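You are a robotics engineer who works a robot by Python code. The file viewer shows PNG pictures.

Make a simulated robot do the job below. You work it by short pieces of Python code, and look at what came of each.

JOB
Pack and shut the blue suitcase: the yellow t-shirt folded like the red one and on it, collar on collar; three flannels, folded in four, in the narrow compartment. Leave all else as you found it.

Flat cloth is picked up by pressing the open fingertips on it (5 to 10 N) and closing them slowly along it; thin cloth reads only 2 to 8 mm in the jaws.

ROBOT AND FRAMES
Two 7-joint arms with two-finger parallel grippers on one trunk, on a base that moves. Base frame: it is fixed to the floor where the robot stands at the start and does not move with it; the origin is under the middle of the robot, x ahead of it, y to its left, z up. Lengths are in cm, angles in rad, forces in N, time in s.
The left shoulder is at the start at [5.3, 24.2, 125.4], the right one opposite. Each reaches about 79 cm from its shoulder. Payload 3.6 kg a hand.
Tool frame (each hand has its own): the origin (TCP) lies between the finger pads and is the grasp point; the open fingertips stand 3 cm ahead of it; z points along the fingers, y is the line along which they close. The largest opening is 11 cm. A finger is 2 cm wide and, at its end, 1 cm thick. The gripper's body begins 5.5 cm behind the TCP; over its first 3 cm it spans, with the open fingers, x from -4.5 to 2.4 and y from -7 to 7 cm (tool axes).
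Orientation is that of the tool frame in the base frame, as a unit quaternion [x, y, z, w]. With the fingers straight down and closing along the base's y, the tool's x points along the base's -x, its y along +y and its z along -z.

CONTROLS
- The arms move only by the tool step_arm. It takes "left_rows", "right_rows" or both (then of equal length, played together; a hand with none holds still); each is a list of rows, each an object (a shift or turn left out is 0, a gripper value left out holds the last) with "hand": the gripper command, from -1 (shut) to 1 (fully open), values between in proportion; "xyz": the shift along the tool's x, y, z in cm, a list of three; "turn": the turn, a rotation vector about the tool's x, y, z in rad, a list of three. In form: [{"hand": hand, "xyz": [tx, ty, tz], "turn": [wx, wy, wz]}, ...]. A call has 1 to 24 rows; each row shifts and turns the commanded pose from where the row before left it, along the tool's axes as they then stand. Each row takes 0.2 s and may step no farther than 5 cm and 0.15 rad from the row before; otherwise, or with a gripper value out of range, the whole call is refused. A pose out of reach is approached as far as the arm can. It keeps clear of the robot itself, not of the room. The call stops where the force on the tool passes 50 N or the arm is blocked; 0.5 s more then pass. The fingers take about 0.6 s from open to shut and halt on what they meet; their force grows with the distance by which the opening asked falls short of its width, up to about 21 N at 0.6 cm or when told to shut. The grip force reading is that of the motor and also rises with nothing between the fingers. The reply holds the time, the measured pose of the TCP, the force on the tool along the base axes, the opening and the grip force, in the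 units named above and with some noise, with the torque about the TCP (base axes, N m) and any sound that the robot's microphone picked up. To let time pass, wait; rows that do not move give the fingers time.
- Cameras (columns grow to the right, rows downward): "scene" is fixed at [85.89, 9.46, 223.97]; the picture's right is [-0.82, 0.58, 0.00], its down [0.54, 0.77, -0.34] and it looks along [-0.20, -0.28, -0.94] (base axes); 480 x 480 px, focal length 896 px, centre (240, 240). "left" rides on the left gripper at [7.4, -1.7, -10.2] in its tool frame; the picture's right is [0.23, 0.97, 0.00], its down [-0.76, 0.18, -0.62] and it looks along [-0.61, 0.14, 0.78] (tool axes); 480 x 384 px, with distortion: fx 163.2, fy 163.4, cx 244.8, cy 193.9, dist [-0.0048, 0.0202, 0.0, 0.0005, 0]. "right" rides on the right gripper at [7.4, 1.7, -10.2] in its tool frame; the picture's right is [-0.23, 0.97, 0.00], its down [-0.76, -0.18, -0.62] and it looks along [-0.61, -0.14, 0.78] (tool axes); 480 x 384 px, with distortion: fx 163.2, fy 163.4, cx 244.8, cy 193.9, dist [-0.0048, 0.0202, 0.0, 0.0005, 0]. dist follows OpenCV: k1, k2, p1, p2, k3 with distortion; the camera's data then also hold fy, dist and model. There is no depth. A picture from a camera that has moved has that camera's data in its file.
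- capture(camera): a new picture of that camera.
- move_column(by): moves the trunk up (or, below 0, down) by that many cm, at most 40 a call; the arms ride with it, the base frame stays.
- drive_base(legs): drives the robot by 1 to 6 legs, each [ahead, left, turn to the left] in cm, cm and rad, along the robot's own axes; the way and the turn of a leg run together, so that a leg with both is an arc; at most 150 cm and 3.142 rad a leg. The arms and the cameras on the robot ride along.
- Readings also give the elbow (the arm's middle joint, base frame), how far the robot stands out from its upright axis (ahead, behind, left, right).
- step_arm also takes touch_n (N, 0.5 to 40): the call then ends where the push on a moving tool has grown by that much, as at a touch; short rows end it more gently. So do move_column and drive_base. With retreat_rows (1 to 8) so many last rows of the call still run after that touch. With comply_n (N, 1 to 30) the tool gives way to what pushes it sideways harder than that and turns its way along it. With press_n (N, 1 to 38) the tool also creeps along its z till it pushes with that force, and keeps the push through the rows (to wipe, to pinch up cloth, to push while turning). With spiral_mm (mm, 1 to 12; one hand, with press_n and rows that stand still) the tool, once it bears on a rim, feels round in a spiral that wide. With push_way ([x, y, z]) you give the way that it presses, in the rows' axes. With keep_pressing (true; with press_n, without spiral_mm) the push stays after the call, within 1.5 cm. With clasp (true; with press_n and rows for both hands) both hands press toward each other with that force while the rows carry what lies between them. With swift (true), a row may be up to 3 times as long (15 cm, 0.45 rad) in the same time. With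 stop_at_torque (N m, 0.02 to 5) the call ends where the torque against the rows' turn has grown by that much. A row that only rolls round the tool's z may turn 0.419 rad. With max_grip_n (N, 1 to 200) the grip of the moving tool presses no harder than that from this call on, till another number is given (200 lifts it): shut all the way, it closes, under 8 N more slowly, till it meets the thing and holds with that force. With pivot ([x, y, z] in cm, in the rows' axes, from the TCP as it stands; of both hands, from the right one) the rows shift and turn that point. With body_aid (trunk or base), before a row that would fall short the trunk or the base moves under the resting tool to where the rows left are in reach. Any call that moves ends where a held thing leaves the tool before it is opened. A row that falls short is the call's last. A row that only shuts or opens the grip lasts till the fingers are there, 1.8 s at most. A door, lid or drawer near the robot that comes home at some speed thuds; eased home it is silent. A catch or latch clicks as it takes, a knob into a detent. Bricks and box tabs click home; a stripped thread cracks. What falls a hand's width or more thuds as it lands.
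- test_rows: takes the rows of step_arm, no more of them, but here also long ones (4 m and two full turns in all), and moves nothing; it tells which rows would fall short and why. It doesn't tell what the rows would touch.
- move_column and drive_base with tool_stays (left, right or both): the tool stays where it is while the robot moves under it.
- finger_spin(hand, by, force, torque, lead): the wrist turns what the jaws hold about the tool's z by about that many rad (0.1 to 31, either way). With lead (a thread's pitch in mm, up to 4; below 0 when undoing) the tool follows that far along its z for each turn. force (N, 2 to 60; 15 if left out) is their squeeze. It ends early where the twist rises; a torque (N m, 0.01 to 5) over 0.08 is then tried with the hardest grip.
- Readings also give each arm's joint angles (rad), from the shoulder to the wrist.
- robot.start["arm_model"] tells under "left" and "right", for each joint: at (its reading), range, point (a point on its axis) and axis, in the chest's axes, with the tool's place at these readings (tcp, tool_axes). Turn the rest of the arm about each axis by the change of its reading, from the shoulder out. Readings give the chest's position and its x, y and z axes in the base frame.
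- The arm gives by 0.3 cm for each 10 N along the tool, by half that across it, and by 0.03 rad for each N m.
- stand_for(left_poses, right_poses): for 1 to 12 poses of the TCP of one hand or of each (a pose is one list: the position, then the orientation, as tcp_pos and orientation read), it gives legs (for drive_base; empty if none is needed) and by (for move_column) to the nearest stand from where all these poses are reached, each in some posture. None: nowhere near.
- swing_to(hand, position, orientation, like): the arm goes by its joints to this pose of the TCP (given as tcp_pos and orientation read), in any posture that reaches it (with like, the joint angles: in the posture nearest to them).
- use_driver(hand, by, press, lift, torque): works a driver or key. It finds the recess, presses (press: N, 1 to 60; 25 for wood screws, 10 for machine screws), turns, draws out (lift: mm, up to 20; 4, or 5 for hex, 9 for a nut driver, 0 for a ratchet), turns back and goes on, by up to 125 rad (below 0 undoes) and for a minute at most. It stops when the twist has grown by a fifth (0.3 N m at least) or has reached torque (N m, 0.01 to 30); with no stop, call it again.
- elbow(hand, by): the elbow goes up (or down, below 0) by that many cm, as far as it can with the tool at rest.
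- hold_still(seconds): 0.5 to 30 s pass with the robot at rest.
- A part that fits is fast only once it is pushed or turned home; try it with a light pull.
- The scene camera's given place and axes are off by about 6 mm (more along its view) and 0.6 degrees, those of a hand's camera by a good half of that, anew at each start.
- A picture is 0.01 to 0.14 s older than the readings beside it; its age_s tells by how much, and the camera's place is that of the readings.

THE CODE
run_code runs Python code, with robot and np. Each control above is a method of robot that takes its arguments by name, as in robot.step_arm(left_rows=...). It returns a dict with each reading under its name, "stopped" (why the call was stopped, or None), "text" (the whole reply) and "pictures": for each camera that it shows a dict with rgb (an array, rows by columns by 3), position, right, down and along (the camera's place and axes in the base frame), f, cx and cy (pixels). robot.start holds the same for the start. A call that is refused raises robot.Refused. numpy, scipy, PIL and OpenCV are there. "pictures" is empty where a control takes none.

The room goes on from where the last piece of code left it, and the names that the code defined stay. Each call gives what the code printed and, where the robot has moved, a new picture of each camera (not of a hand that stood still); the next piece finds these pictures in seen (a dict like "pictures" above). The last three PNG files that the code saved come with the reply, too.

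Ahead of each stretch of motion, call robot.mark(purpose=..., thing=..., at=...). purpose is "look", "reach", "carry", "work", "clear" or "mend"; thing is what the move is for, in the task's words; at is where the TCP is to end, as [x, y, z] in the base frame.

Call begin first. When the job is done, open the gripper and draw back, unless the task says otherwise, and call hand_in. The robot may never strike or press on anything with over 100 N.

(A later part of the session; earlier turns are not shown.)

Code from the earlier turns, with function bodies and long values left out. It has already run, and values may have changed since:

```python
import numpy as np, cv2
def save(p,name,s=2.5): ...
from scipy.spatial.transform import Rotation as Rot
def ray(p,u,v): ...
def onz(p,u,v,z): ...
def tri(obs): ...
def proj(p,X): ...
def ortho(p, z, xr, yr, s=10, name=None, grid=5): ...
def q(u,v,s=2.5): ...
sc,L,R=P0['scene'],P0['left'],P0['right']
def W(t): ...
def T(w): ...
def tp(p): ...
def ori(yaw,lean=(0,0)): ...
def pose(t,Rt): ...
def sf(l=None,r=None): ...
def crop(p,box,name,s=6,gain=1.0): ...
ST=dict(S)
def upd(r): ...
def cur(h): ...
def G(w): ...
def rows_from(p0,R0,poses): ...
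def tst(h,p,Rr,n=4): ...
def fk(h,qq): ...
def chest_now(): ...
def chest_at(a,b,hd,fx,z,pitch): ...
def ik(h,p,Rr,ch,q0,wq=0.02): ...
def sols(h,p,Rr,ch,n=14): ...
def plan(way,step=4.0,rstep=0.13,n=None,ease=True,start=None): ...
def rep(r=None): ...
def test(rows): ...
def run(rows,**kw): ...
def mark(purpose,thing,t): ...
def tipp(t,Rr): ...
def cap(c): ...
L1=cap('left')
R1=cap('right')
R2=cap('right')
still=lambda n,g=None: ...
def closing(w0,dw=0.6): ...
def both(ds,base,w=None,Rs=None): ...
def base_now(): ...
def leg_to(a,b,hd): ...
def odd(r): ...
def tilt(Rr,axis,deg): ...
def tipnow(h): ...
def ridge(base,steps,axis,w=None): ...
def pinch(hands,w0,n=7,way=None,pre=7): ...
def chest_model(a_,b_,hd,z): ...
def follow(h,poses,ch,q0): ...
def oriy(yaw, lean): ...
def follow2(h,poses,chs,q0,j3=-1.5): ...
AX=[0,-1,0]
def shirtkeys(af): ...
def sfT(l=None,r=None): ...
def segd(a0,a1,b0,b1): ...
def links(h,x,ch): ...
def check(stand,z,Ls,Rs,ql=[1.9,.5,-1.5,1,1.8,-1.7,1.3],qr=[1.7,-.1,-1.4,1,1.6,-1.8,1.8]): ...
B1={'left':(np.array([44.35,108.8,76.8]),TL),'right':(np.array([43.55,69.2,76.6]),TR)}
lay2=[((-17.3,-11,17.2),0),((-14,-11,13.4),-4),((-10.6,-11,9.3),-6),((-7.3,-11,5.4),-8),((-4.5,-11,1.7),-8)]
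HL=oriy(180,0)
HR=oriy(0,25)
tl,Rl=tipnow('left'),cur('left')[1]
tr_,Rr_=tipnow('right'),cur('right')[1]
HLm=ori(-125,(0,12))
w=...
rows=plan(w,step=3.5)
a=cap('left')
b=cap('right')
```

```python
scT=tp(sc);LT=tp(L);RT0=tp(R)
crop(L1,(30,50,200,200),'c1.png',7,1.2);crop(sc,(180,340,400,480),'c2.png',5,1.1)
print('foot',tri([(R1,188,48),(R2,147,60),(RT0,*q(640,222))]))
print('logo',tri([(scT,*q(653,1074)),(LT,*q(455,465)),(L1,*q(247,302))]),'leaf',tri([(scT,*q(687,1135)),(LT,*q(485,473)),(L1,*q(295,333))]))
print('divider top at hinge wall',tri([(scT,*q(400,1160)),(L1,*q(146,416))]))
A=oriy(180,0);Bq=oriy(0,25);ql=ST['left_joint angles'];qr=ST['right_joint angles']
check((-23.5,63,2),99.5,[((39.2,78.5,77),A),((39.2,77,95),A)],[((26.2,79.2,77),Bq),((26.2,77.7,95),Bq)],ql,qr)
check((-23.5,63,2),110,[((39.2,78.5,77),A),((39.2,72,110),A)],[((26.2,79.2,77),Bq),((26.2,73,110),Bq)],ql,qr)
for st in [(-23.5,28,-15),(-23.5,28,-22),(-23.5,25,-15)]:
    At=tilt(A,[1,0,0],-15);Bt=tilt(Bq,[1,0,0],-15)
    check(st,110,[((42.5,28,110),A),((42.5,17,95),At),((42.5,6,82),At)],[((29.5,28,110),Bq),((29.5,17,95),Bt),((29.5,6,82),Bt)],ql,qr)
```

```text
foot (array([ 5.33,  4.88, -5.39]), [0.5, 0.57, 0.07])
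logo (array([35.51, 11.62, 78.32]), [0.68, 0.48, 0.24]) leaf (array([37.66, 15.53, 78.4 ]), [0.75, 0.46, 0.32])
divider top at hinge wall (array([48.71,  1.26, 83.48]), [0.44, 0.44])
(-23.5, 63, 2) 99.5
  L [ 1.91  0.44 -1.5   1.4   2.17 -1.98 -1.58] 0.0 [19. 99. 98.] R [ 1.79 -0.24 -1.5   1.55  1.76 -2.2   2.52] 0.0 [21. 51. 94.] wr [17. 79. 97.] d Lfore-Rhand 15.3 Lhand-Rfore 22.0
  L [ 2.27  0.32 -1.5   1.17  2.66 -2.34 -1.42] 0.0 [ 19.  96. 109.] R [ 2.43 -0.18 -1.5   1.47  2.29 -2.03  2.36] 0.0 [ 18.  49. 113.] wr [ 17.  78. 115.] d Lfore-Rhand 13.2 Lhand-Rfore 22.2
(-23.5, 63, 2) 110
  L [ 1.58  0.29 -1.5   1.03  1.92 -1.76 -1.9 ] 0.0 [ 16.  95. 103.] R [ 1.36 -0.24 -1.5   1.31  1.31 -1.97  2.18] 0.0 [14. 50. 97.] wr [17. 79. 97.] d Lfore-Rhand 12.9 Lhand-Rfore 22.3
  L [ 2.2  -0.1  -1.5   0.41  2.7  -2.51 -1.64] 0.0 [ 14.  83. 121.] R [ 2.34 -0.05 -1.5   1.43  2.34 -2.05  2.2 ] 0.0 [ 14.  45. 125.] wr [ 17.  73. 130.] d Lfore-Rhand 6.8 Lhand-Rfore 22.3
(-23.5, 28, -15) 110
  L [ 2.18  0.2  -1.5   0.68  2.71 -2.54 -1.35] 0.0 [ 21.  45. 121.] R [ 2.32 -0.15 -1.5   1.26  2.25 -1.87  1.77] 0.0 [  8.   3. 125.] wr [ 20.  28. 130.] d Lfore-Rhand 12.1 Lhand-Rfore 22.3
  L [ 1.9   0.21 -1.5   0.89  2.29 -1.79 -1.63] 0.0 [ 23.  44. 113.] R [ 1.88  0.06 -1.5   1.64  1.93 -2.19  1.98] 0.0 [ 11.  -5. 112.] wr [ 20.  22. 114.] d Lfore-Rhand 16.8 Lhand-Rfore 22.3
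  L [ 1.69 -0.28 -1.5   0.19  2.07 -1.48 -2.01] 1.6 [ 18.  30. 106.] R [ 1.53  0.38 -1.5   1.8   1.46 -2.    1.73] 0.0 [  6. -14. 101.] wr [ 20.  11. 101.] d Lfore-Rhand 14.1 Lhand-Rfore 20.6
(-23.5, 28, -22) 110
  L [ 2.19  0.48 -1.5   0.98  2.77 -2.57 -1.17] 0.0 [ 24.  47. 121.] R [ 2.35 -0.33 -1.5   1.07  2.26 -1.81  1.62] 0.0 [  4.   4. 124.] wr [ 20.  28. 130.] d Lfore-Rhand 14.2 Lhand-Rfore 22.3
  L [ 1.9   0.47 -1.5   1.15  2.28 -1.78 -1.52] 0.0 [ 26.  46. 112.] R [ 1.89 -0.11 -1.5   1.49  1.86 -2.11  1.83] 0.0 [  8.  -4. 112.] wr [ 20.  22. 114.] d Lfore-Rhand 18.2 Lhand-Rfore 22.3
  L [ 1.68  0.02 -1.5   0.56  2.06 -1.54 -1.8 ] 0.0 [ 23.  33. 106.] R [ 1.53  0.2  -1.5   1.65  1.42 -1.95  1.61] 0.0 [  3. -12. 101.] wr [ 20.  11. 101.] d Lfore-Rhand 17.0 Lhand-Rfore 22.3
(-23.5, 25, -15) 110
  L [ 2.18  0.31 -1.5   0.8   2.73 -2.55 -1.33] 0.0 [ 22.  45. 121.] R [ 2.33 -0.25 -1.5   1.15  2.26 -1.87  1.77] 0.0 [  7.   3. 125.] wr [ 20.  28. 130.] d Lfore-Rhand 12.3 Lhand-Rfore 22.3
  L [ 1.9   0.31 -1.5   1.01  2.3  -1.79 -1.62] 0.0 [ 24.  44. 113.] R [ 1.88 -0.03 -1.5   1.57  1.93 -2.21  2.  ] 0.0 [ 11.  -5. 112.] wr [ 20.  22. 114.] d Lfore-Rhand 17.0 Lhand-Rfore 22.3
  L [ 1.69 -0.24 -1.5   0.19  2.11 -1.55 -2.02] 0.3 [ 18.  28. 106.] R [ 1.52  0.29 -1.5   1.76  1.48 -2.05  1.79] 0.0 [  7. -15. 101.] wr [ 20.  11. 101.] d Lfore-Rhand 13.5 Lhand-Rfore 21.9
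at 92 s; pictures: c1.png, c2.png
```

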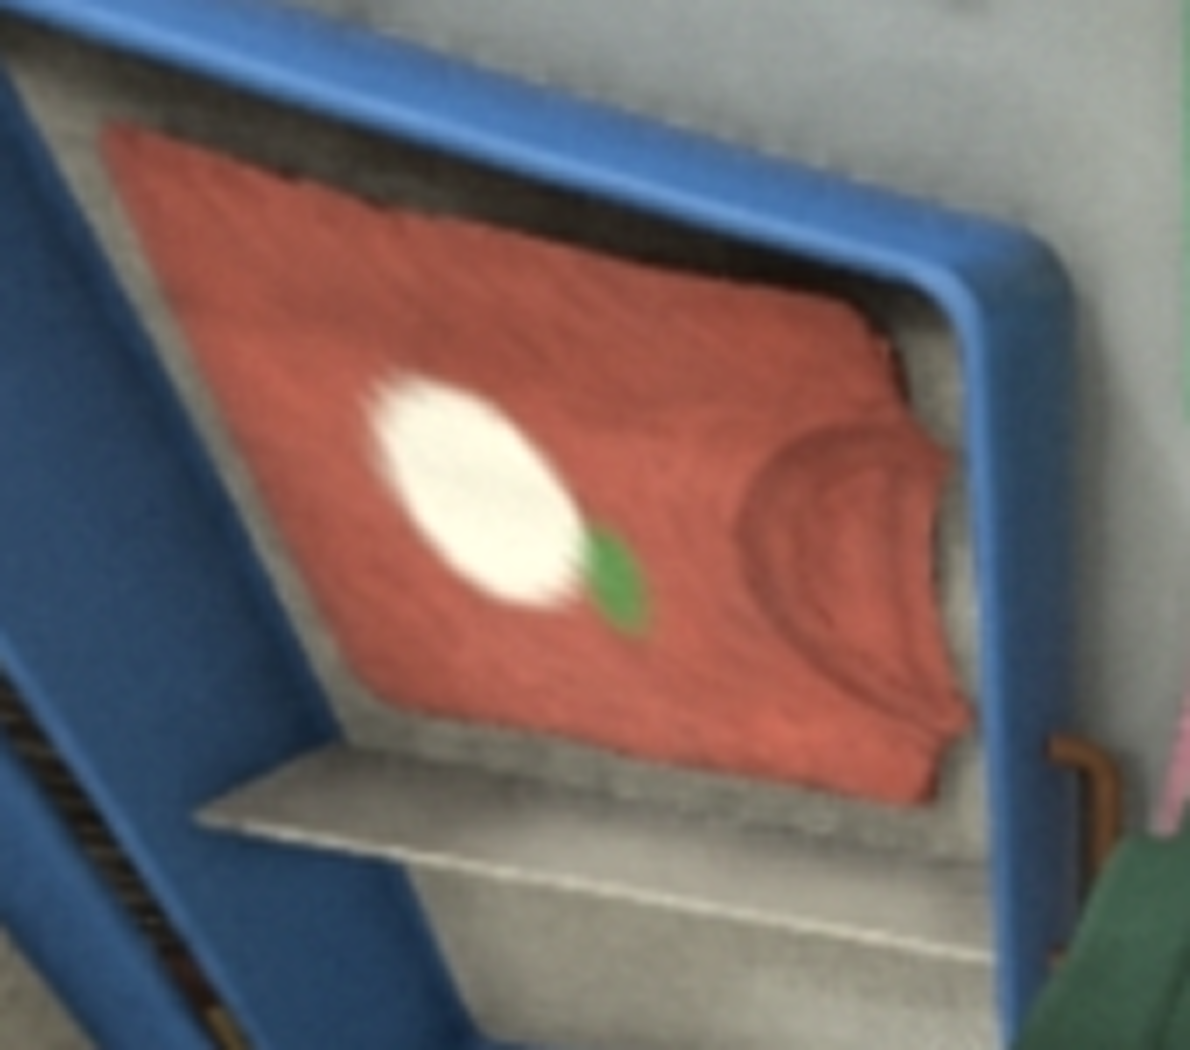

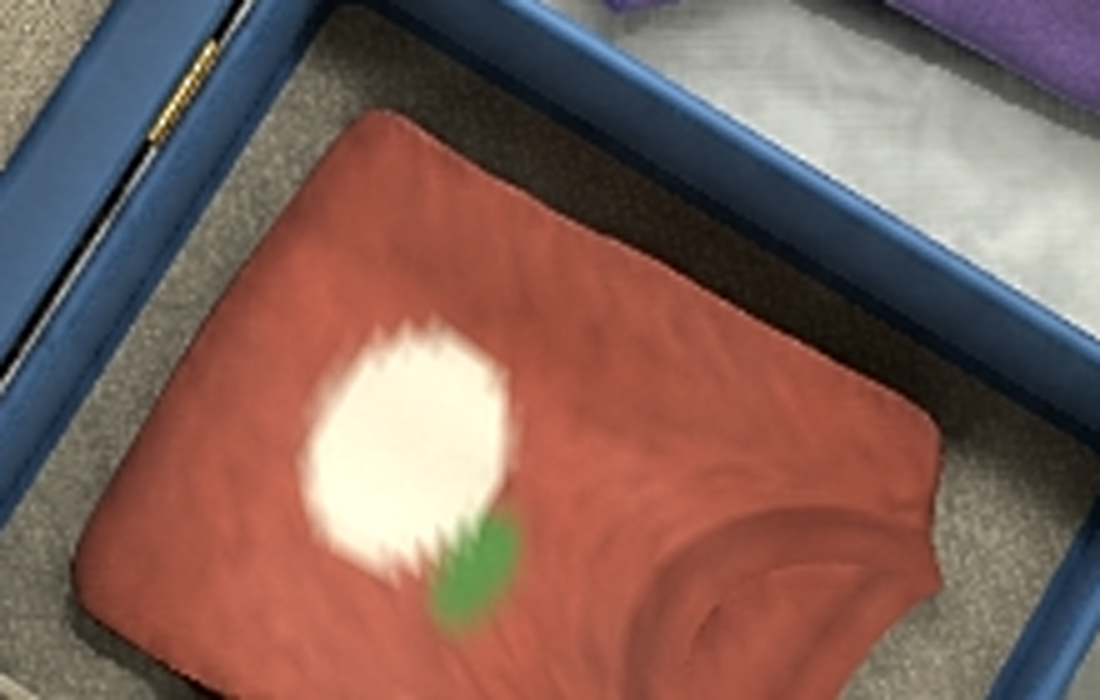

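```python
mark('reach','yellow t-shirt',(39.2,78.5,80))
lg=leg_to(-23.6,63,2);print(lg)
r=upd(robot.drive_base(legs=[lg],tool_stays='left'));odd(r);rep(r)
B2={'left':(np.array([39.2,78.5,76.9]),HL),'right':(np.array([26.4,79.2,77.0]),HR)}
def pair(base,steps,w=None):
    """steps: (delta of the pair's middle, yaw deg about the middle, tilt deg about the ridge (fingers toward +b))"""
    m=np.mean([base[h][0] for h in base],axis=0);out={h:[] for h in base}
    for d,yw,t in steps:
        Rz=Rot.from_euler('z',yw,degrees=True)
        for h in base:
            Rr=Rz*tilt(base[h][1],[1,0,0],t);out[h].append((tipp(m+np.array(d,float)+Rz.apply(base[h][0]-m),Rr),Rr,w))
    return out
app=[((0,0,9),0,0)]
test(plan(pair(B2,app+[((0,0,0),0,0),((0,1,5),0,0),((-1,4,16),8,0),((-2,5,26),22,0)])))
rows=plan(pair(B2,app,w=5.6))
if test(rows): r=run(rows)
a=cap('left');b=cap('right')
ortho(a,77.2,(10,55),(45,112),16,'oL.png',5);ortho(b,77.2,(10,55),(45,112),16,'oR.png',5)
```

```text
[0.3972796484500705, 8.993015344469855, -0.05515834550540626]
['stands out: [74.0, 31.0, 39.0, 30.0]']
left: p[ 40.1  82.2 103. ] tip[ 40.1  82.2 100. ] z[-0. -0. -1.] yaw-180 w5.98 g0.1 F[ 0.3 -0.1 -0.2] el[ 18.  97. 112.] q[ 2.38  0.37 -1.56  1.05  2.81 -2.47 -1.48]
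right: p[ 24.4  71.6 100. ] tip[25.6 71.5 97.2] z[ 0.42 -0.02 -0.91] yaw-3 w5.98 g0.1 F[ 0.4  0.6 -0.3] el[ 15.  43. 121.] q[ 2.73  0.   -1.72  1.68  2.44 -1.72  2.24]
base[-23.5  63.2] hd2.4 chest[-10.2  63.7  99.6] pitch0.376 travel[-10.9, 65.4] t94.7 stopped:None
test 15 rows: left hand would fall short: row 15 (row 15: joint 5 at its end (1 is at the shoulder); short by 2.2 cm and 0.052 rad; another posture of the arm reaches the last pose; with body_aid the robot looks for a place from which the rows are in reach)
test 5 rows: every row is in reach
["left joints allow a turn about the tool's z of: [1.92, -5.061]", "right joints allow a turn about the tool's z of: [1.047, -5.76]"]
left: p[39.2 78.5 88.9] tip[39.2 78.5 85.9] z[-0. -0. -1.] yaw-180 w5.57 g0.0 F[0.  0.  0.1] el[ 20.  99. 103.] q[ 2.07  0.43 -1.47  1.37  2.41 -2.17 -1.47]
right: p[25.1 79.2 88.7] tip[26.4 79.2 86. ] z[ 0.42 -0.   -0.91] yaw0 w5.57 g0.0 F[0.3 0.5 0. ] el[ 18.  51. 113.] q[ 2.46 -0.26 -1.78  1.54  2.15 -1.63  2.29]
base[-23.5  63.2] hd2.4 chest[-10.2  63.8  99.5] pitch0.377 travel[-10.9, 65.4] t96.2 stopped:None
at 96 s; pictures: scene, right, left, oL.png, oR.png
```

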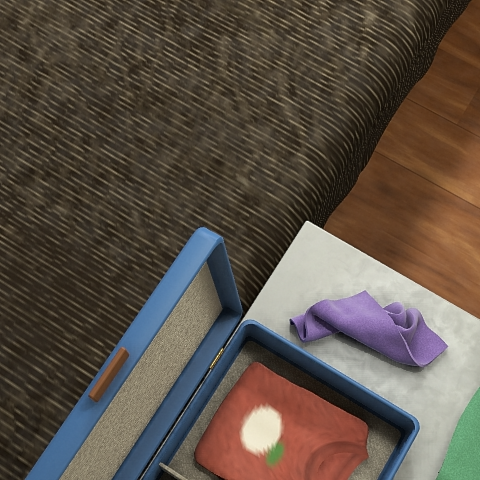

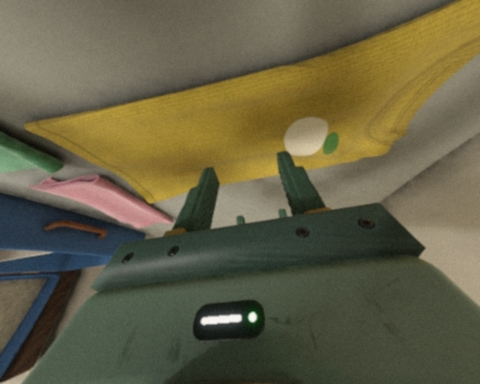

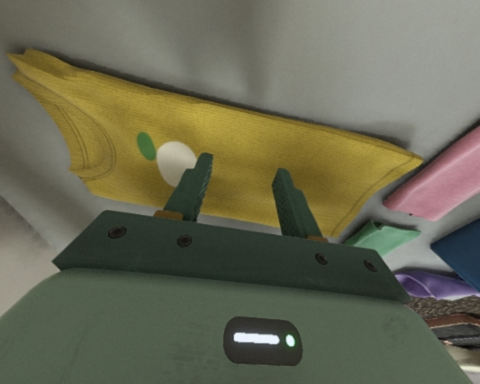

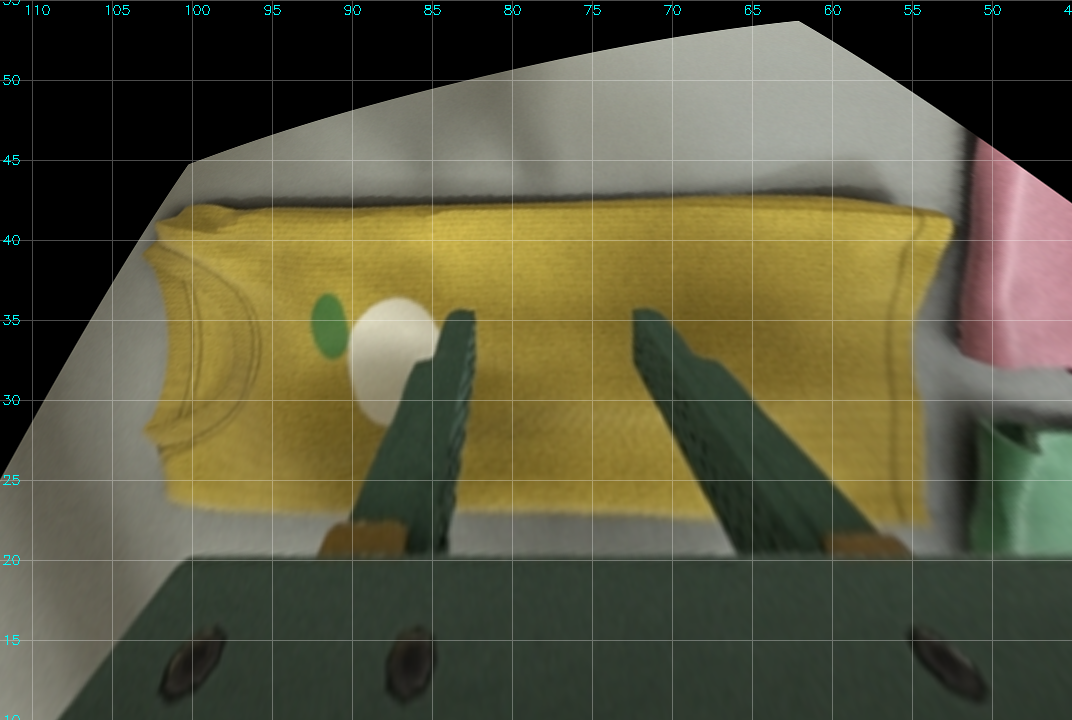

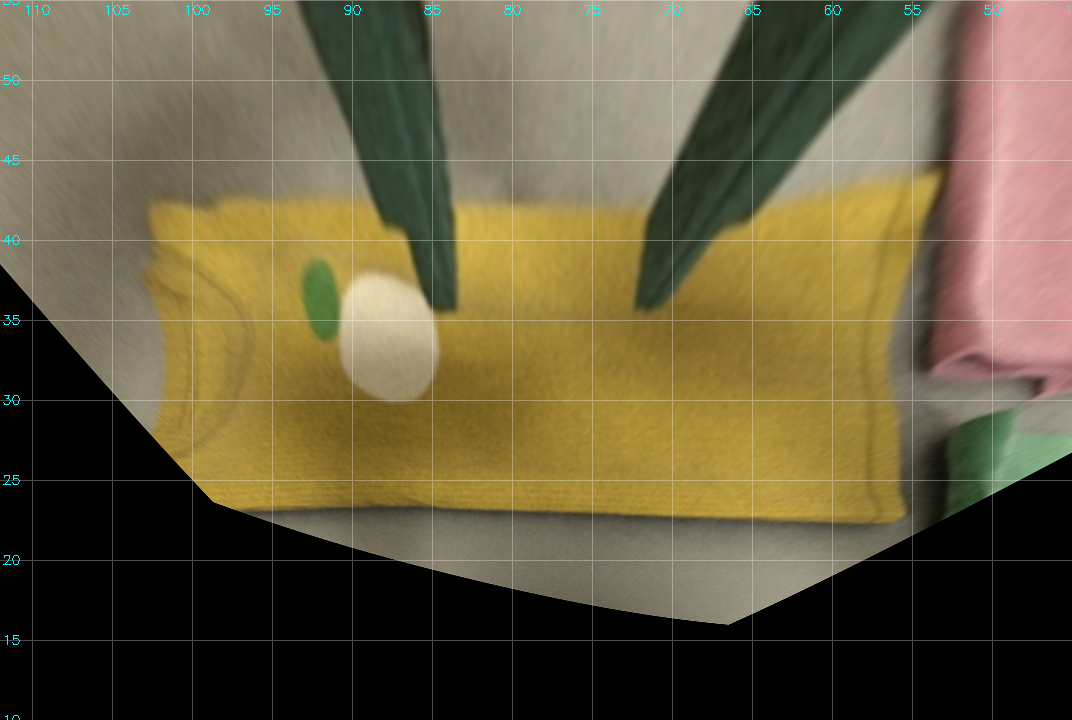

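```python
B2={'left':(np.array([39.2,78.6,76.9]),HL),'right':(np.array([26.6,79.35,77.0]),HR)}
r=run(plan(pair(B2,[((0,0,2.5),0,0),((0,0,0.5),0,0)]),step=2.5))
r=run({'left_rows':still(7)+closing(5.6),'right_rows':still(7)+closing(5.6)},press_n=8)
a=cap('left');b=cap('right');save(a,'l.png',2);save(b,'r.png',2)
```

```text
["left joints allow a turn about the tool's z of: [1.92, -5.061]", "right joints allow a turn about the tool's z of: [0.698, -5.585]"]
left: p[39.2 78.7 80.4] tip[39.2 78.6 77.4] z[ 0. -0. -1.] yaw-180 w5.57 g0.0 F[ 0.  -0.4 -0.2] el[ 20. 100.  97.] q[ 1.88  0.45 -1.44  1.42  2.17 -2.03 -1.53]
right: p[25.4 79.3 80.2] tip[26.6 79.3 77.5] z[ 0.42 -0.   -0.91] yaw0 w5.57 g0.1 F[0.3 0.7 0. ] el[ 19.  52. 108.] q[ 2.31 -0.3  -1.91  1.56  1.95 -1.5   2.35]
base[-23.5  63.2] hd2.4 chest[-10.2  63.8  99.5] pitch0.377 travel[-10.9, 65.4] t97.5 stopped:None
["left joints allow a turn about the tool's z of: [1.92, -5.061]", "right joints allow a turn about the tool's z of: [0.698, -5.411]"]
left: p[39.2 78.6 79.6] tip[39.2 78.6 76.6] z[ 0.01  0.   -1.  ] yaw180 w0.82 g10.1 F[-0.7  0.5  8. ] el[ 20. 100.  96.] q[ 1.86  0.45 -1.44  1.42  2.14 -2.02 -1.55]
right: p[25.8 79.4 79.5] tip[27.1 79.4 76.8] z[ 0.43  0.   -0.9 ] yaw-0 w0.67 g13.4 F[-0.3  2.2  9.6] el[ 20.  53. 108.] q[ 2.29 -0.3  -1.93  1.55  1.92 -1.49  2.35]
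base[-23.5  63.2] hd2.4 chest[-10.4  63.7  99.5] pitch0.375 travel[-10.9, 65.4] t107.1 stopped:None
at 107 s; pictures: scene, right, left, l.png, r.png
```

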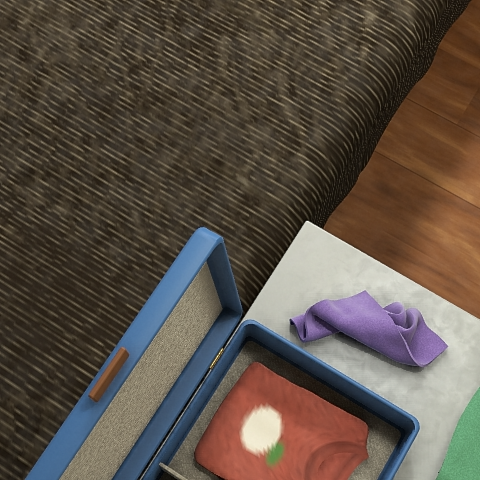

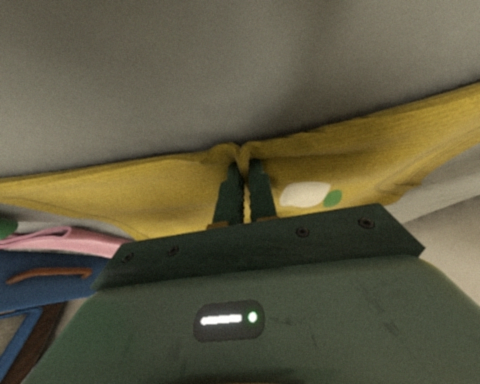

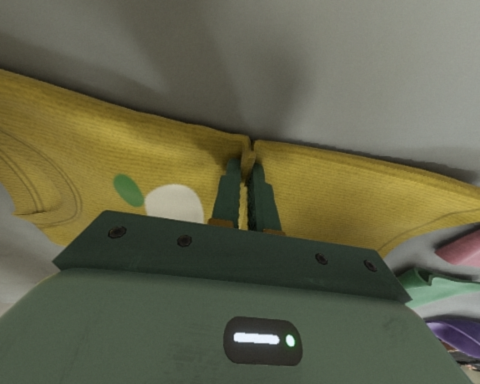

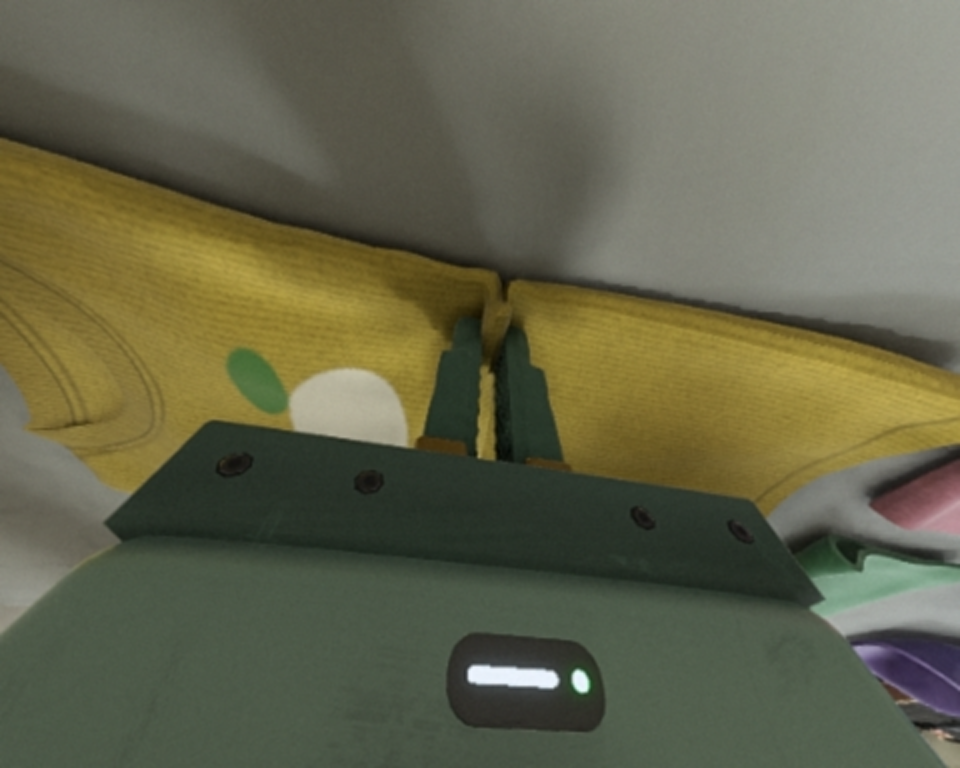

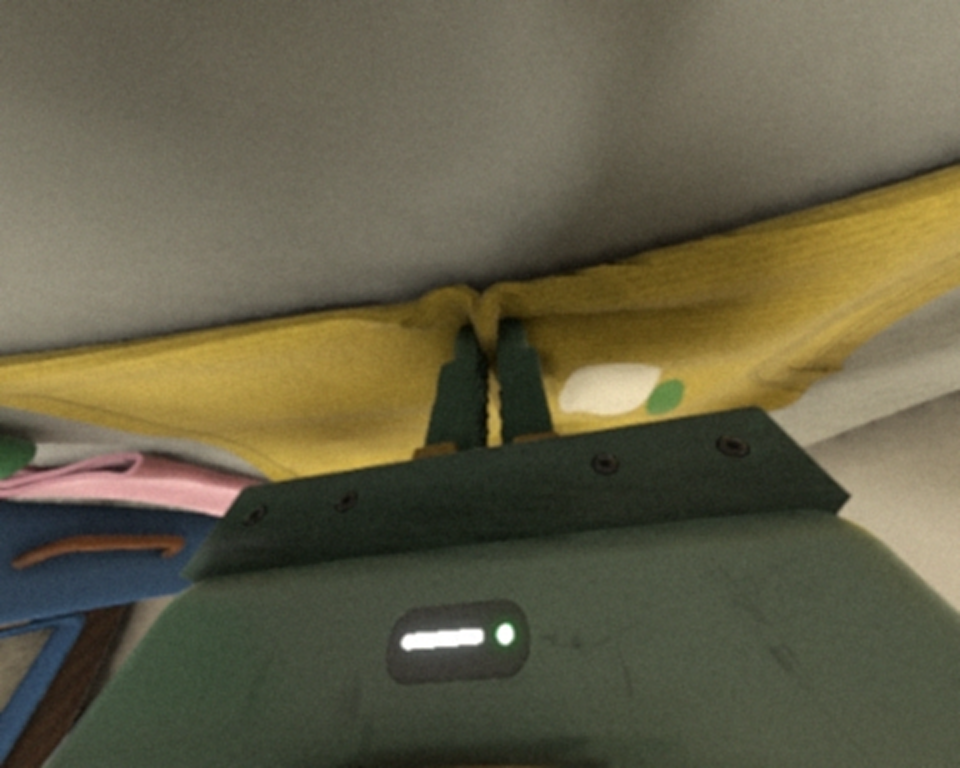

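```python
B2={'left':(np.array([39.2,78.6,76.6]),HL),'right':(np.array([27.05,79.4,76.8]),HR)}
mid=np.mean([B2[h][0] for h in B2],axis=0)
stand=(-23.6,28.5,-22)
p,h=base_now();rel=Rot.from_euler('z',-stand[2],degrees=True).apply([35.2-stand[0],29-stand[1],0])
tgt=Rot.from_euler('z',h).apply(rel)[:2]+p;yw=np.degrees(h)-stand[2];print(tgt,yw,tgt-mid[:2])
mark('work','yellow t-shirt',[tgt[0]+6,tgt[1]+2,113])
rows=plan(pair(B2,[((0,0.5,5),0,0),((-0.5,3,17),4,0)],w=0),step=2)
if test(rows):
    r=run(rows)
    r=upd(robot.move_column(by=9));odd(r);rep(r)
a=cap('left');b=cap('right');save(a,'l.png',2);save(b,'r.png',2)
```

```text
[29.89593181 87.89298665] 24.35284720624314 [-3.22906819  8.89298665]
test 11 rows: every row is in reach
["left joints allow a turn about the tool's z of: [2.094, -4.887]", "right joints allow a turn about the tool's z of: [1.222, -4.014]"]
left: p[38.9 82.1 96.2] tip[38.8 82.1 93.2] z[-0. -0. -1.] yaw-176 w0.79 g9.3 F[ 0.1 -0.3 -0.5] el[ 18. 101. 107.] q[ 2.24  0.47 -1.5   1.3   2.63 -2.31 -1.39]
right: p[25.4 81.9 96.1] tip[26.7 82.  93.4] z[ 0.42  0.03 -0.91] yaw4 w0.62 g12.7 F[ 0.6  0.6 -0.6] el[ 16.  52. 115.] q[ 2.55 -0.3  -1.67  1.34  2.31 -1.74  2.12]
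base[-23.5  63.2] hd2.4 chest[-10.2  63.8  99.5] pitch0.377 travel[-10.9, 65.4] t109.9 stopped:None
['stands out: [73.0, 31.0, 39.0, 31.0]']
left: p[ 38.9  82.1 105. ] tip[ 38.9  82.1 102. ] z[-0. -0. -1.] yaw-176 w0.79 g9.6 F[-0.2  0.1 -0.1] el[ 16.  97. 115.] q[ 2.05  0.36 -1.42  1.05  2.56 -2.4  -1.47]
right: p[ 25.6  81.9 105. ] tip[ 26.9  82.  102.2] z[ 0.42  0.03 -0.91] yaw4 w0.62 g12.4 F[ 0.5  0.4 -0.6] el[ 13.  53. 123.] q[ 2.38 -0.31 -1.7   1.2   2.27 -1.74  2.  ]
base[-23.5  63.2] hd2.4 chest[-14.2  63.6 108.5] pitch0.258 travel[-19.9, 56.4] t111.7 stopped:None
at 112 s; pictures: scene, right, left, l.png, r.png
```

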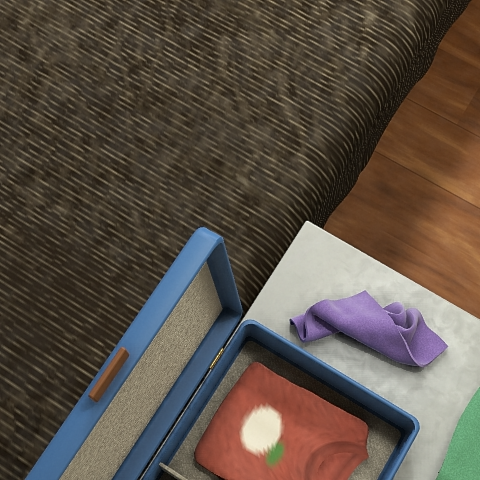

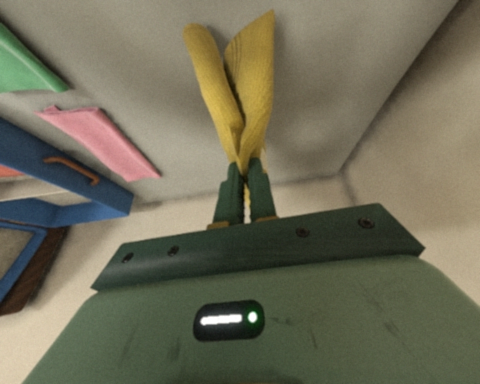

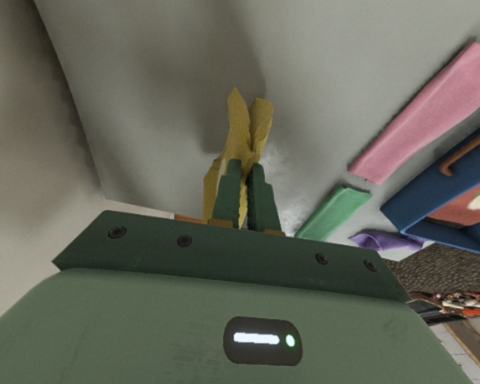

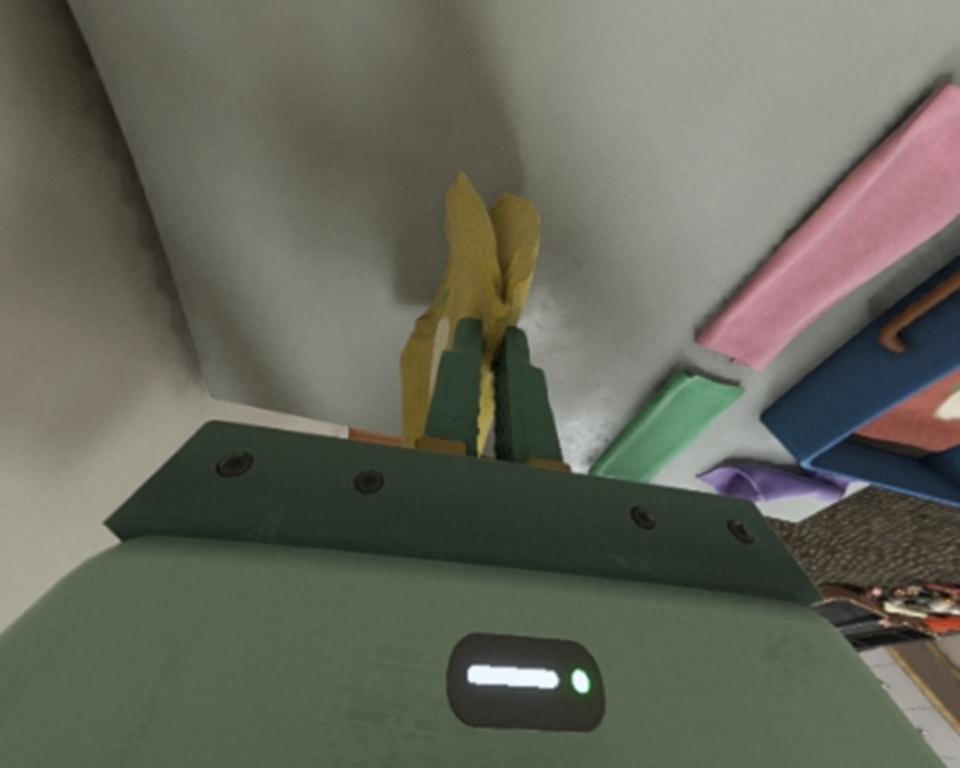

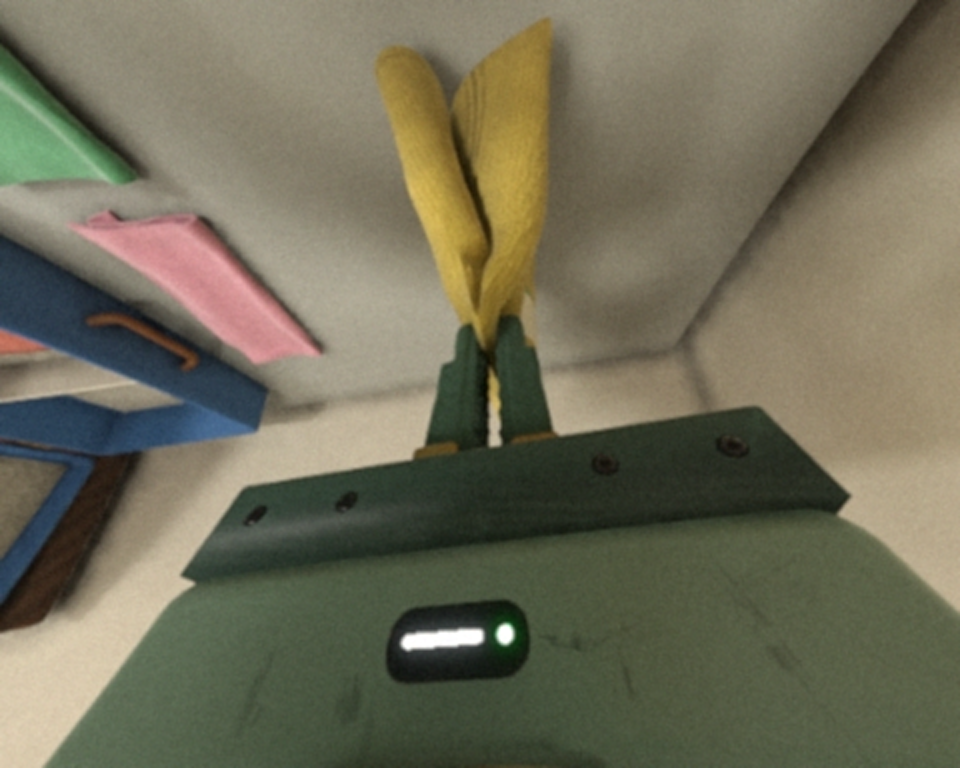

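```python
mark('carry','yellow t-shirt',(41.3,6,85))
d=np.r_[tgt-mid[:2],27.2]
rows=plan(pair(B2,[(d,yw,0)],w=0),step=2,rstep=0.06)
if test(rows):
    r=run(rows)
    lg=leg_to(*stand);print(lg)
    r=upd(robot.drive_base(legs=[lg]));odd(r);rep(r)
a=cap('left');b=cap('right');save(a,'l.png',2);save(b,'r.png',2);s_=cap('scene');save(s_,'s.png',2)
```

```text
test 7 rows: every row is in reach
["left joints allow a turn about the tool's z of: [2.094, -4.712]", "right joints allow a turn about the tool's z of: [1.571, -4.887]"]
left: p[ 35.5  90.  107. ] tip[ 35.5  90.  104. ] z[-0.  0. -1.] yaw-156 w0.77 g9.0 F[ 0.1 -0.2 -0.6] el[ 12. 104. 117.] q[ 2.16  0.6  -1.54  1.25  2.66 -2.38 -1.18]
right: p[ 22.9  85.2 106.9] tip[ 24.1  85.8 104.1] z[ 0.38  0.17 -0.91] yaw24 w0.62 g12.8 F[ 0.8  0.5 -0.7] el[ 13.  53. 122.] q[ 2.33 -0.33 -1.56  1.2   2.2  -1.71  1.7 ]
base[-23.5  63.2] hd2.4 chest[-14.3  63.6 108.5] pitch0.257 travel[-19.9, 56.4] t114.5 stopped:None
[5.820803725885568, -34.46179160363786, -0.42503736598404535]
['stands out: [69.0, 31.0, 46.0, 31.0]']
left: p[ 41.   28.9 107. ] tip[ 41.   28.9 104. ] z[-0.  0. -1.] yaw-180 w0.77 g9.0 F[ 0.  -0.4 -0.7] el[ 25.  52. 117.] q[ 2.16  0.6  -1.54  1.25  2.67 -2.38 -1.17]
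right: p[ 27.7  29.8 106.9] tip[ 28.9  29.8 104.2] z[ 0.42 -0.01 -0.91] yaw-0 w0.62 g12.8 F[ 0.5  0.2 -0.6] el[  5.   5. 122.] q[ 2.33 -0.33 -1.56  1.19  2.2  -1.72  1.69]
base[-23.8  29. ] hd-22.5 chest[-15.2  25.6 108.5] pitch0.257 travel[-19.8, 56.5] t117.2 stopped:None
at 118 s; pictures: scene, right, left, l.png, r.png, s.png
```

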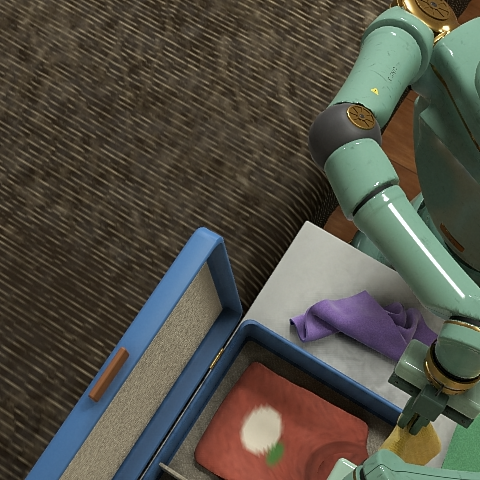

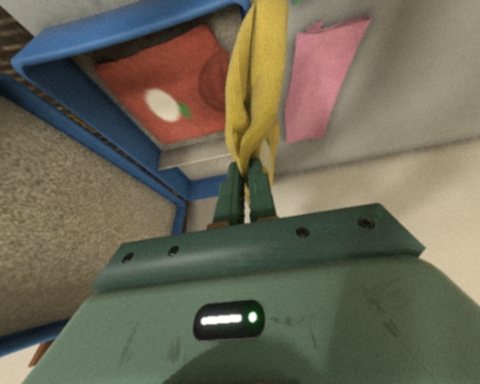

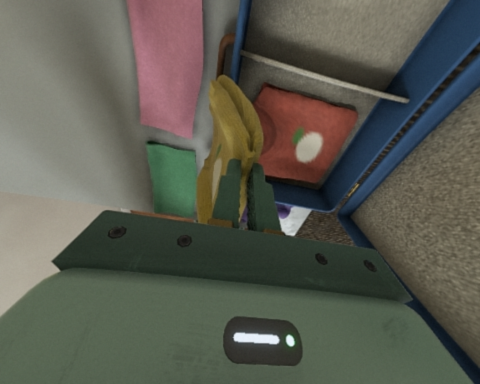

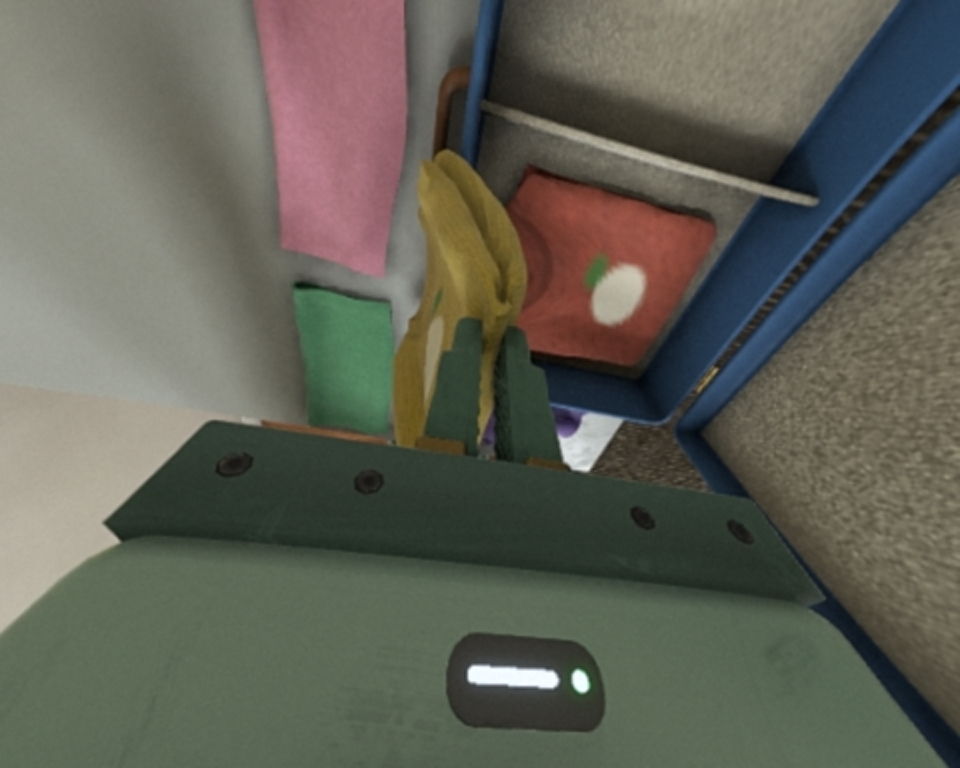

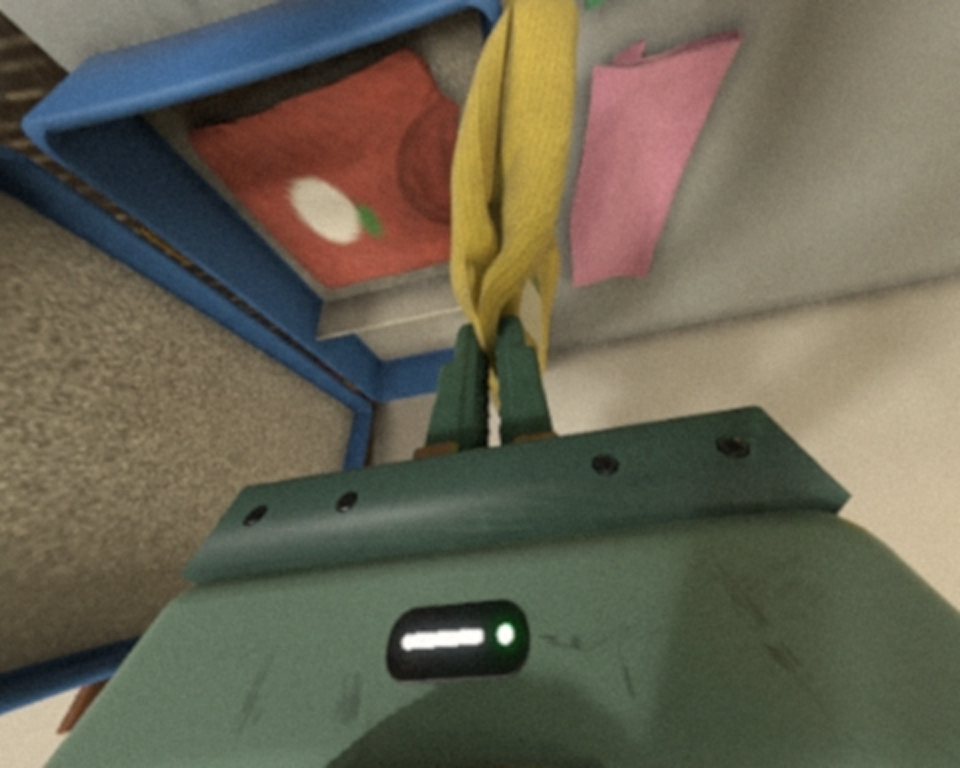

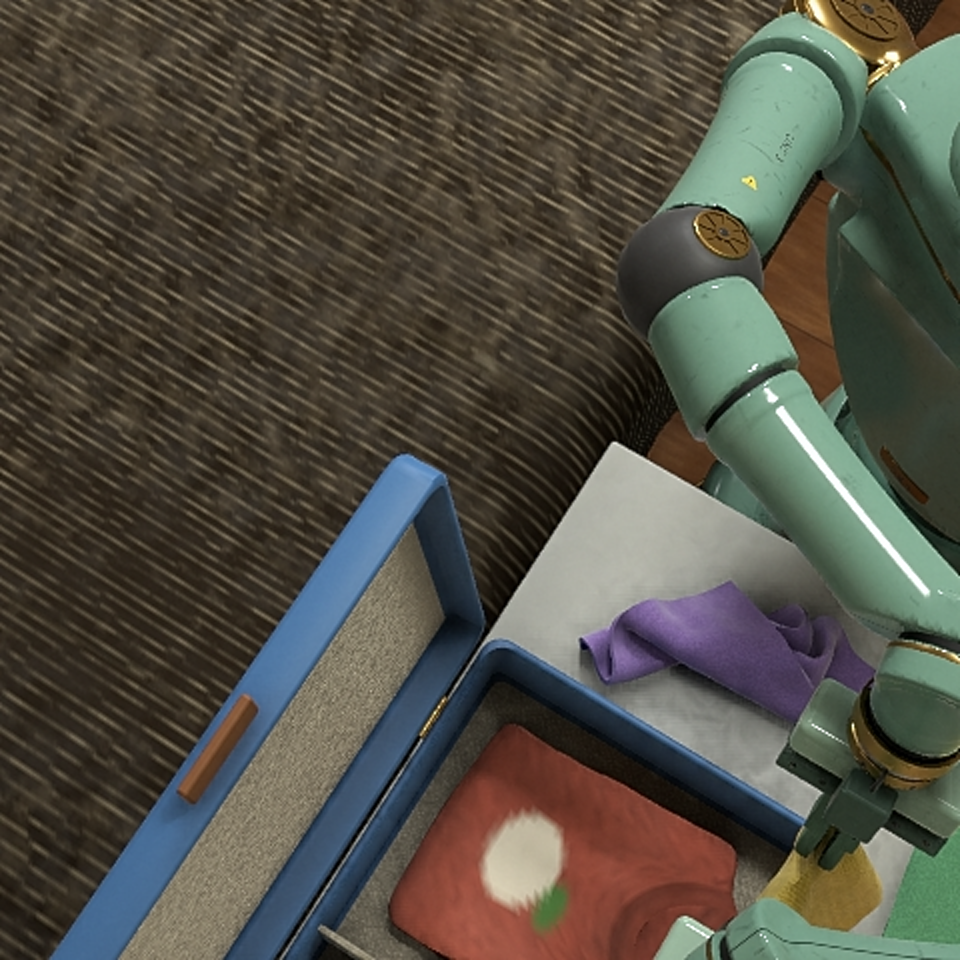

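```python
ortho(a,78.4,(15,65),(-10,45),16,'oL.png',5);ortho(b,78.4,(15,65),(-10,45),16,'oR.png',5)
B3={'left':(tipnow('left'),HL),'right':(tipnow('right'),HR)}
m3=np.mean([B3[h][0] for h in B3],axis=0);print(m3)
def at3(a_,b_,z): return np.array([a_,b_,z])-m3
lay=[(at3(35.5,25.5,100),0,-4),(at3(35.5,20,95.3),0,-9),(at3(35.5,14,90),0,-13),(at3(35.5,9.8,85.5),0,-14),(at3(35.5,6.3,82),0,-14)]
test(plan(pair(B3,lay,w=0),step=1.5))
```

```text
[ 34.97252187  29.34009578 104.07095783]
test 25 rows: every row is in reach
at 118 s; pictures: scene, oL.png, oR.png
```

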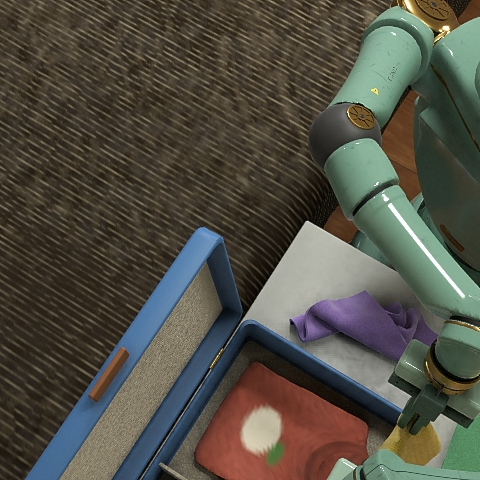

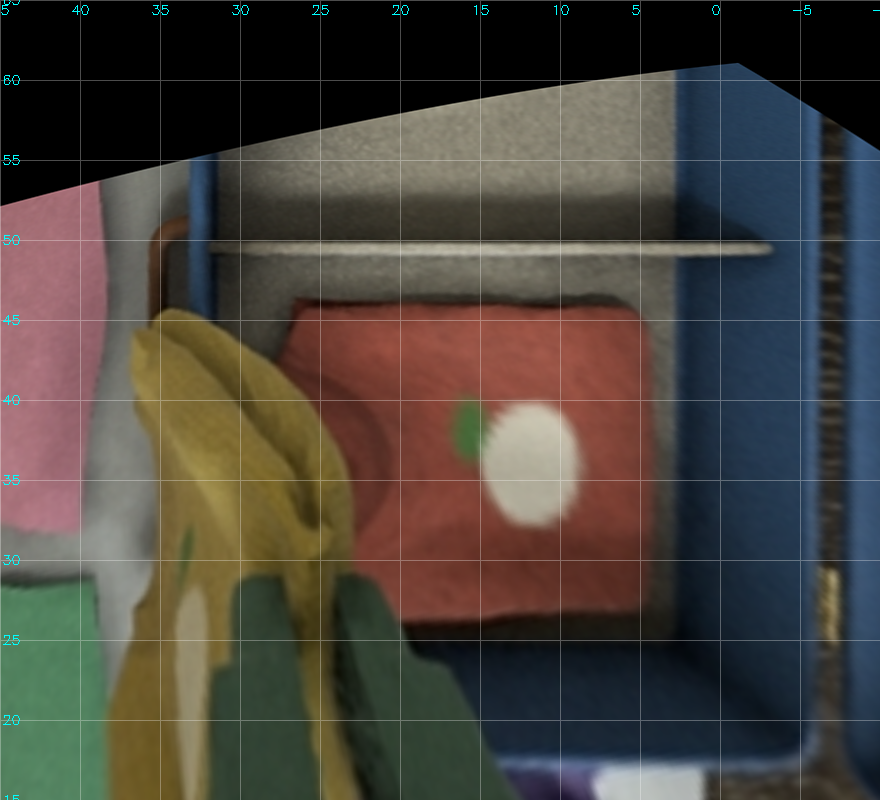

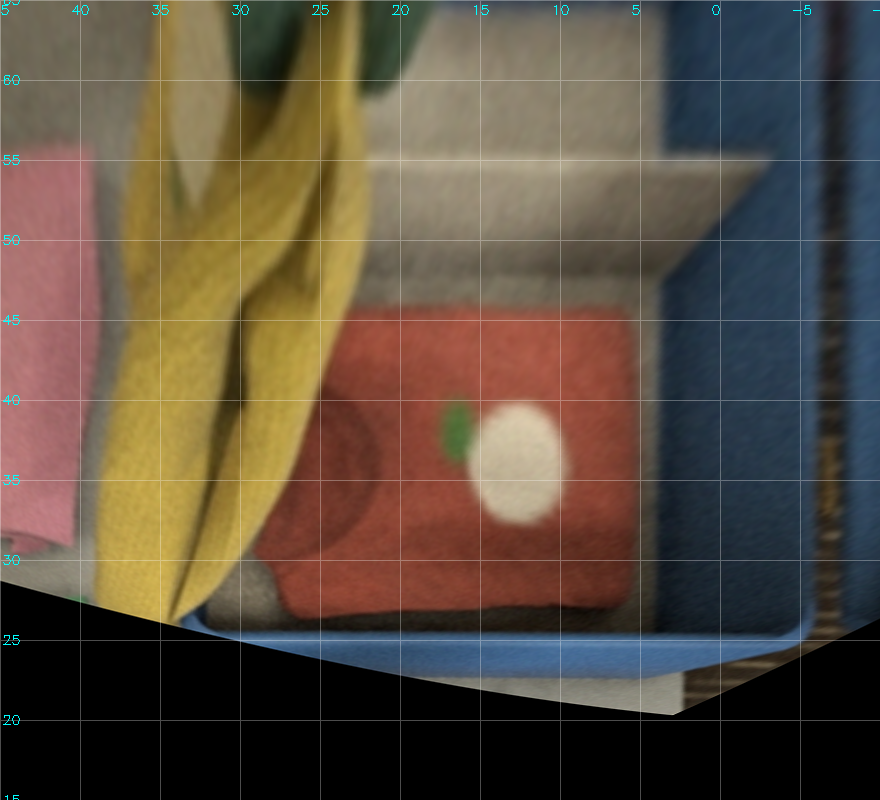

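```python
lay=[(at3(36.0,25.5,100),0,-4),(at3(36.1,20,95.3),0,-9),(at3(36.1,14,90),0,-13),(at3(36.1,11,86.8),0,-14)]
r=run(plan(pair(B3,lay,w=0),step=1.4))
a=cap('left');b=cap('right');save(a,'l.png',2);save(b,'r.png',2);s_=cap('scene');save(s_,'s.png',2)
```

```text
["left joints allow a turn about the tool's z of: [1.571, -4.887]", "right joints allow a turn about the tool's z of: [1.396, -4.712]"]
left: p[42.1 11.4 89.6] tip[42.1 10.6 86.6] z[ 0.   -0.24 -0.97] yaw180 w0.77 g9.1 F[-0.5 -0.2 -1.1] el[ 26.  40. 105.] q[ 1.71  0.24 -1.31  0.96  2.01 -1.78 -1.51]
right: p[28.7 12.2 89.5] tip[30.  11.6 86.9] z[ 0.42 -0.22 -0.88] yaw6 w0.62 g12.3 F[ 1.1  0.6 -0.4] el[  6.  -7. 114.] q[ 2.06  0.03 -1.88  1.62  1.75 -1.57  1.68]
base[-23.8  29. ] hd-22.5 chest[-15.2  25.6 108.5] pitch0.257 travel[-19.8, 56.5] t122.5 stopped:None
at 123 s; pictures: scene, right, left, l.png, r.png, s.png
```

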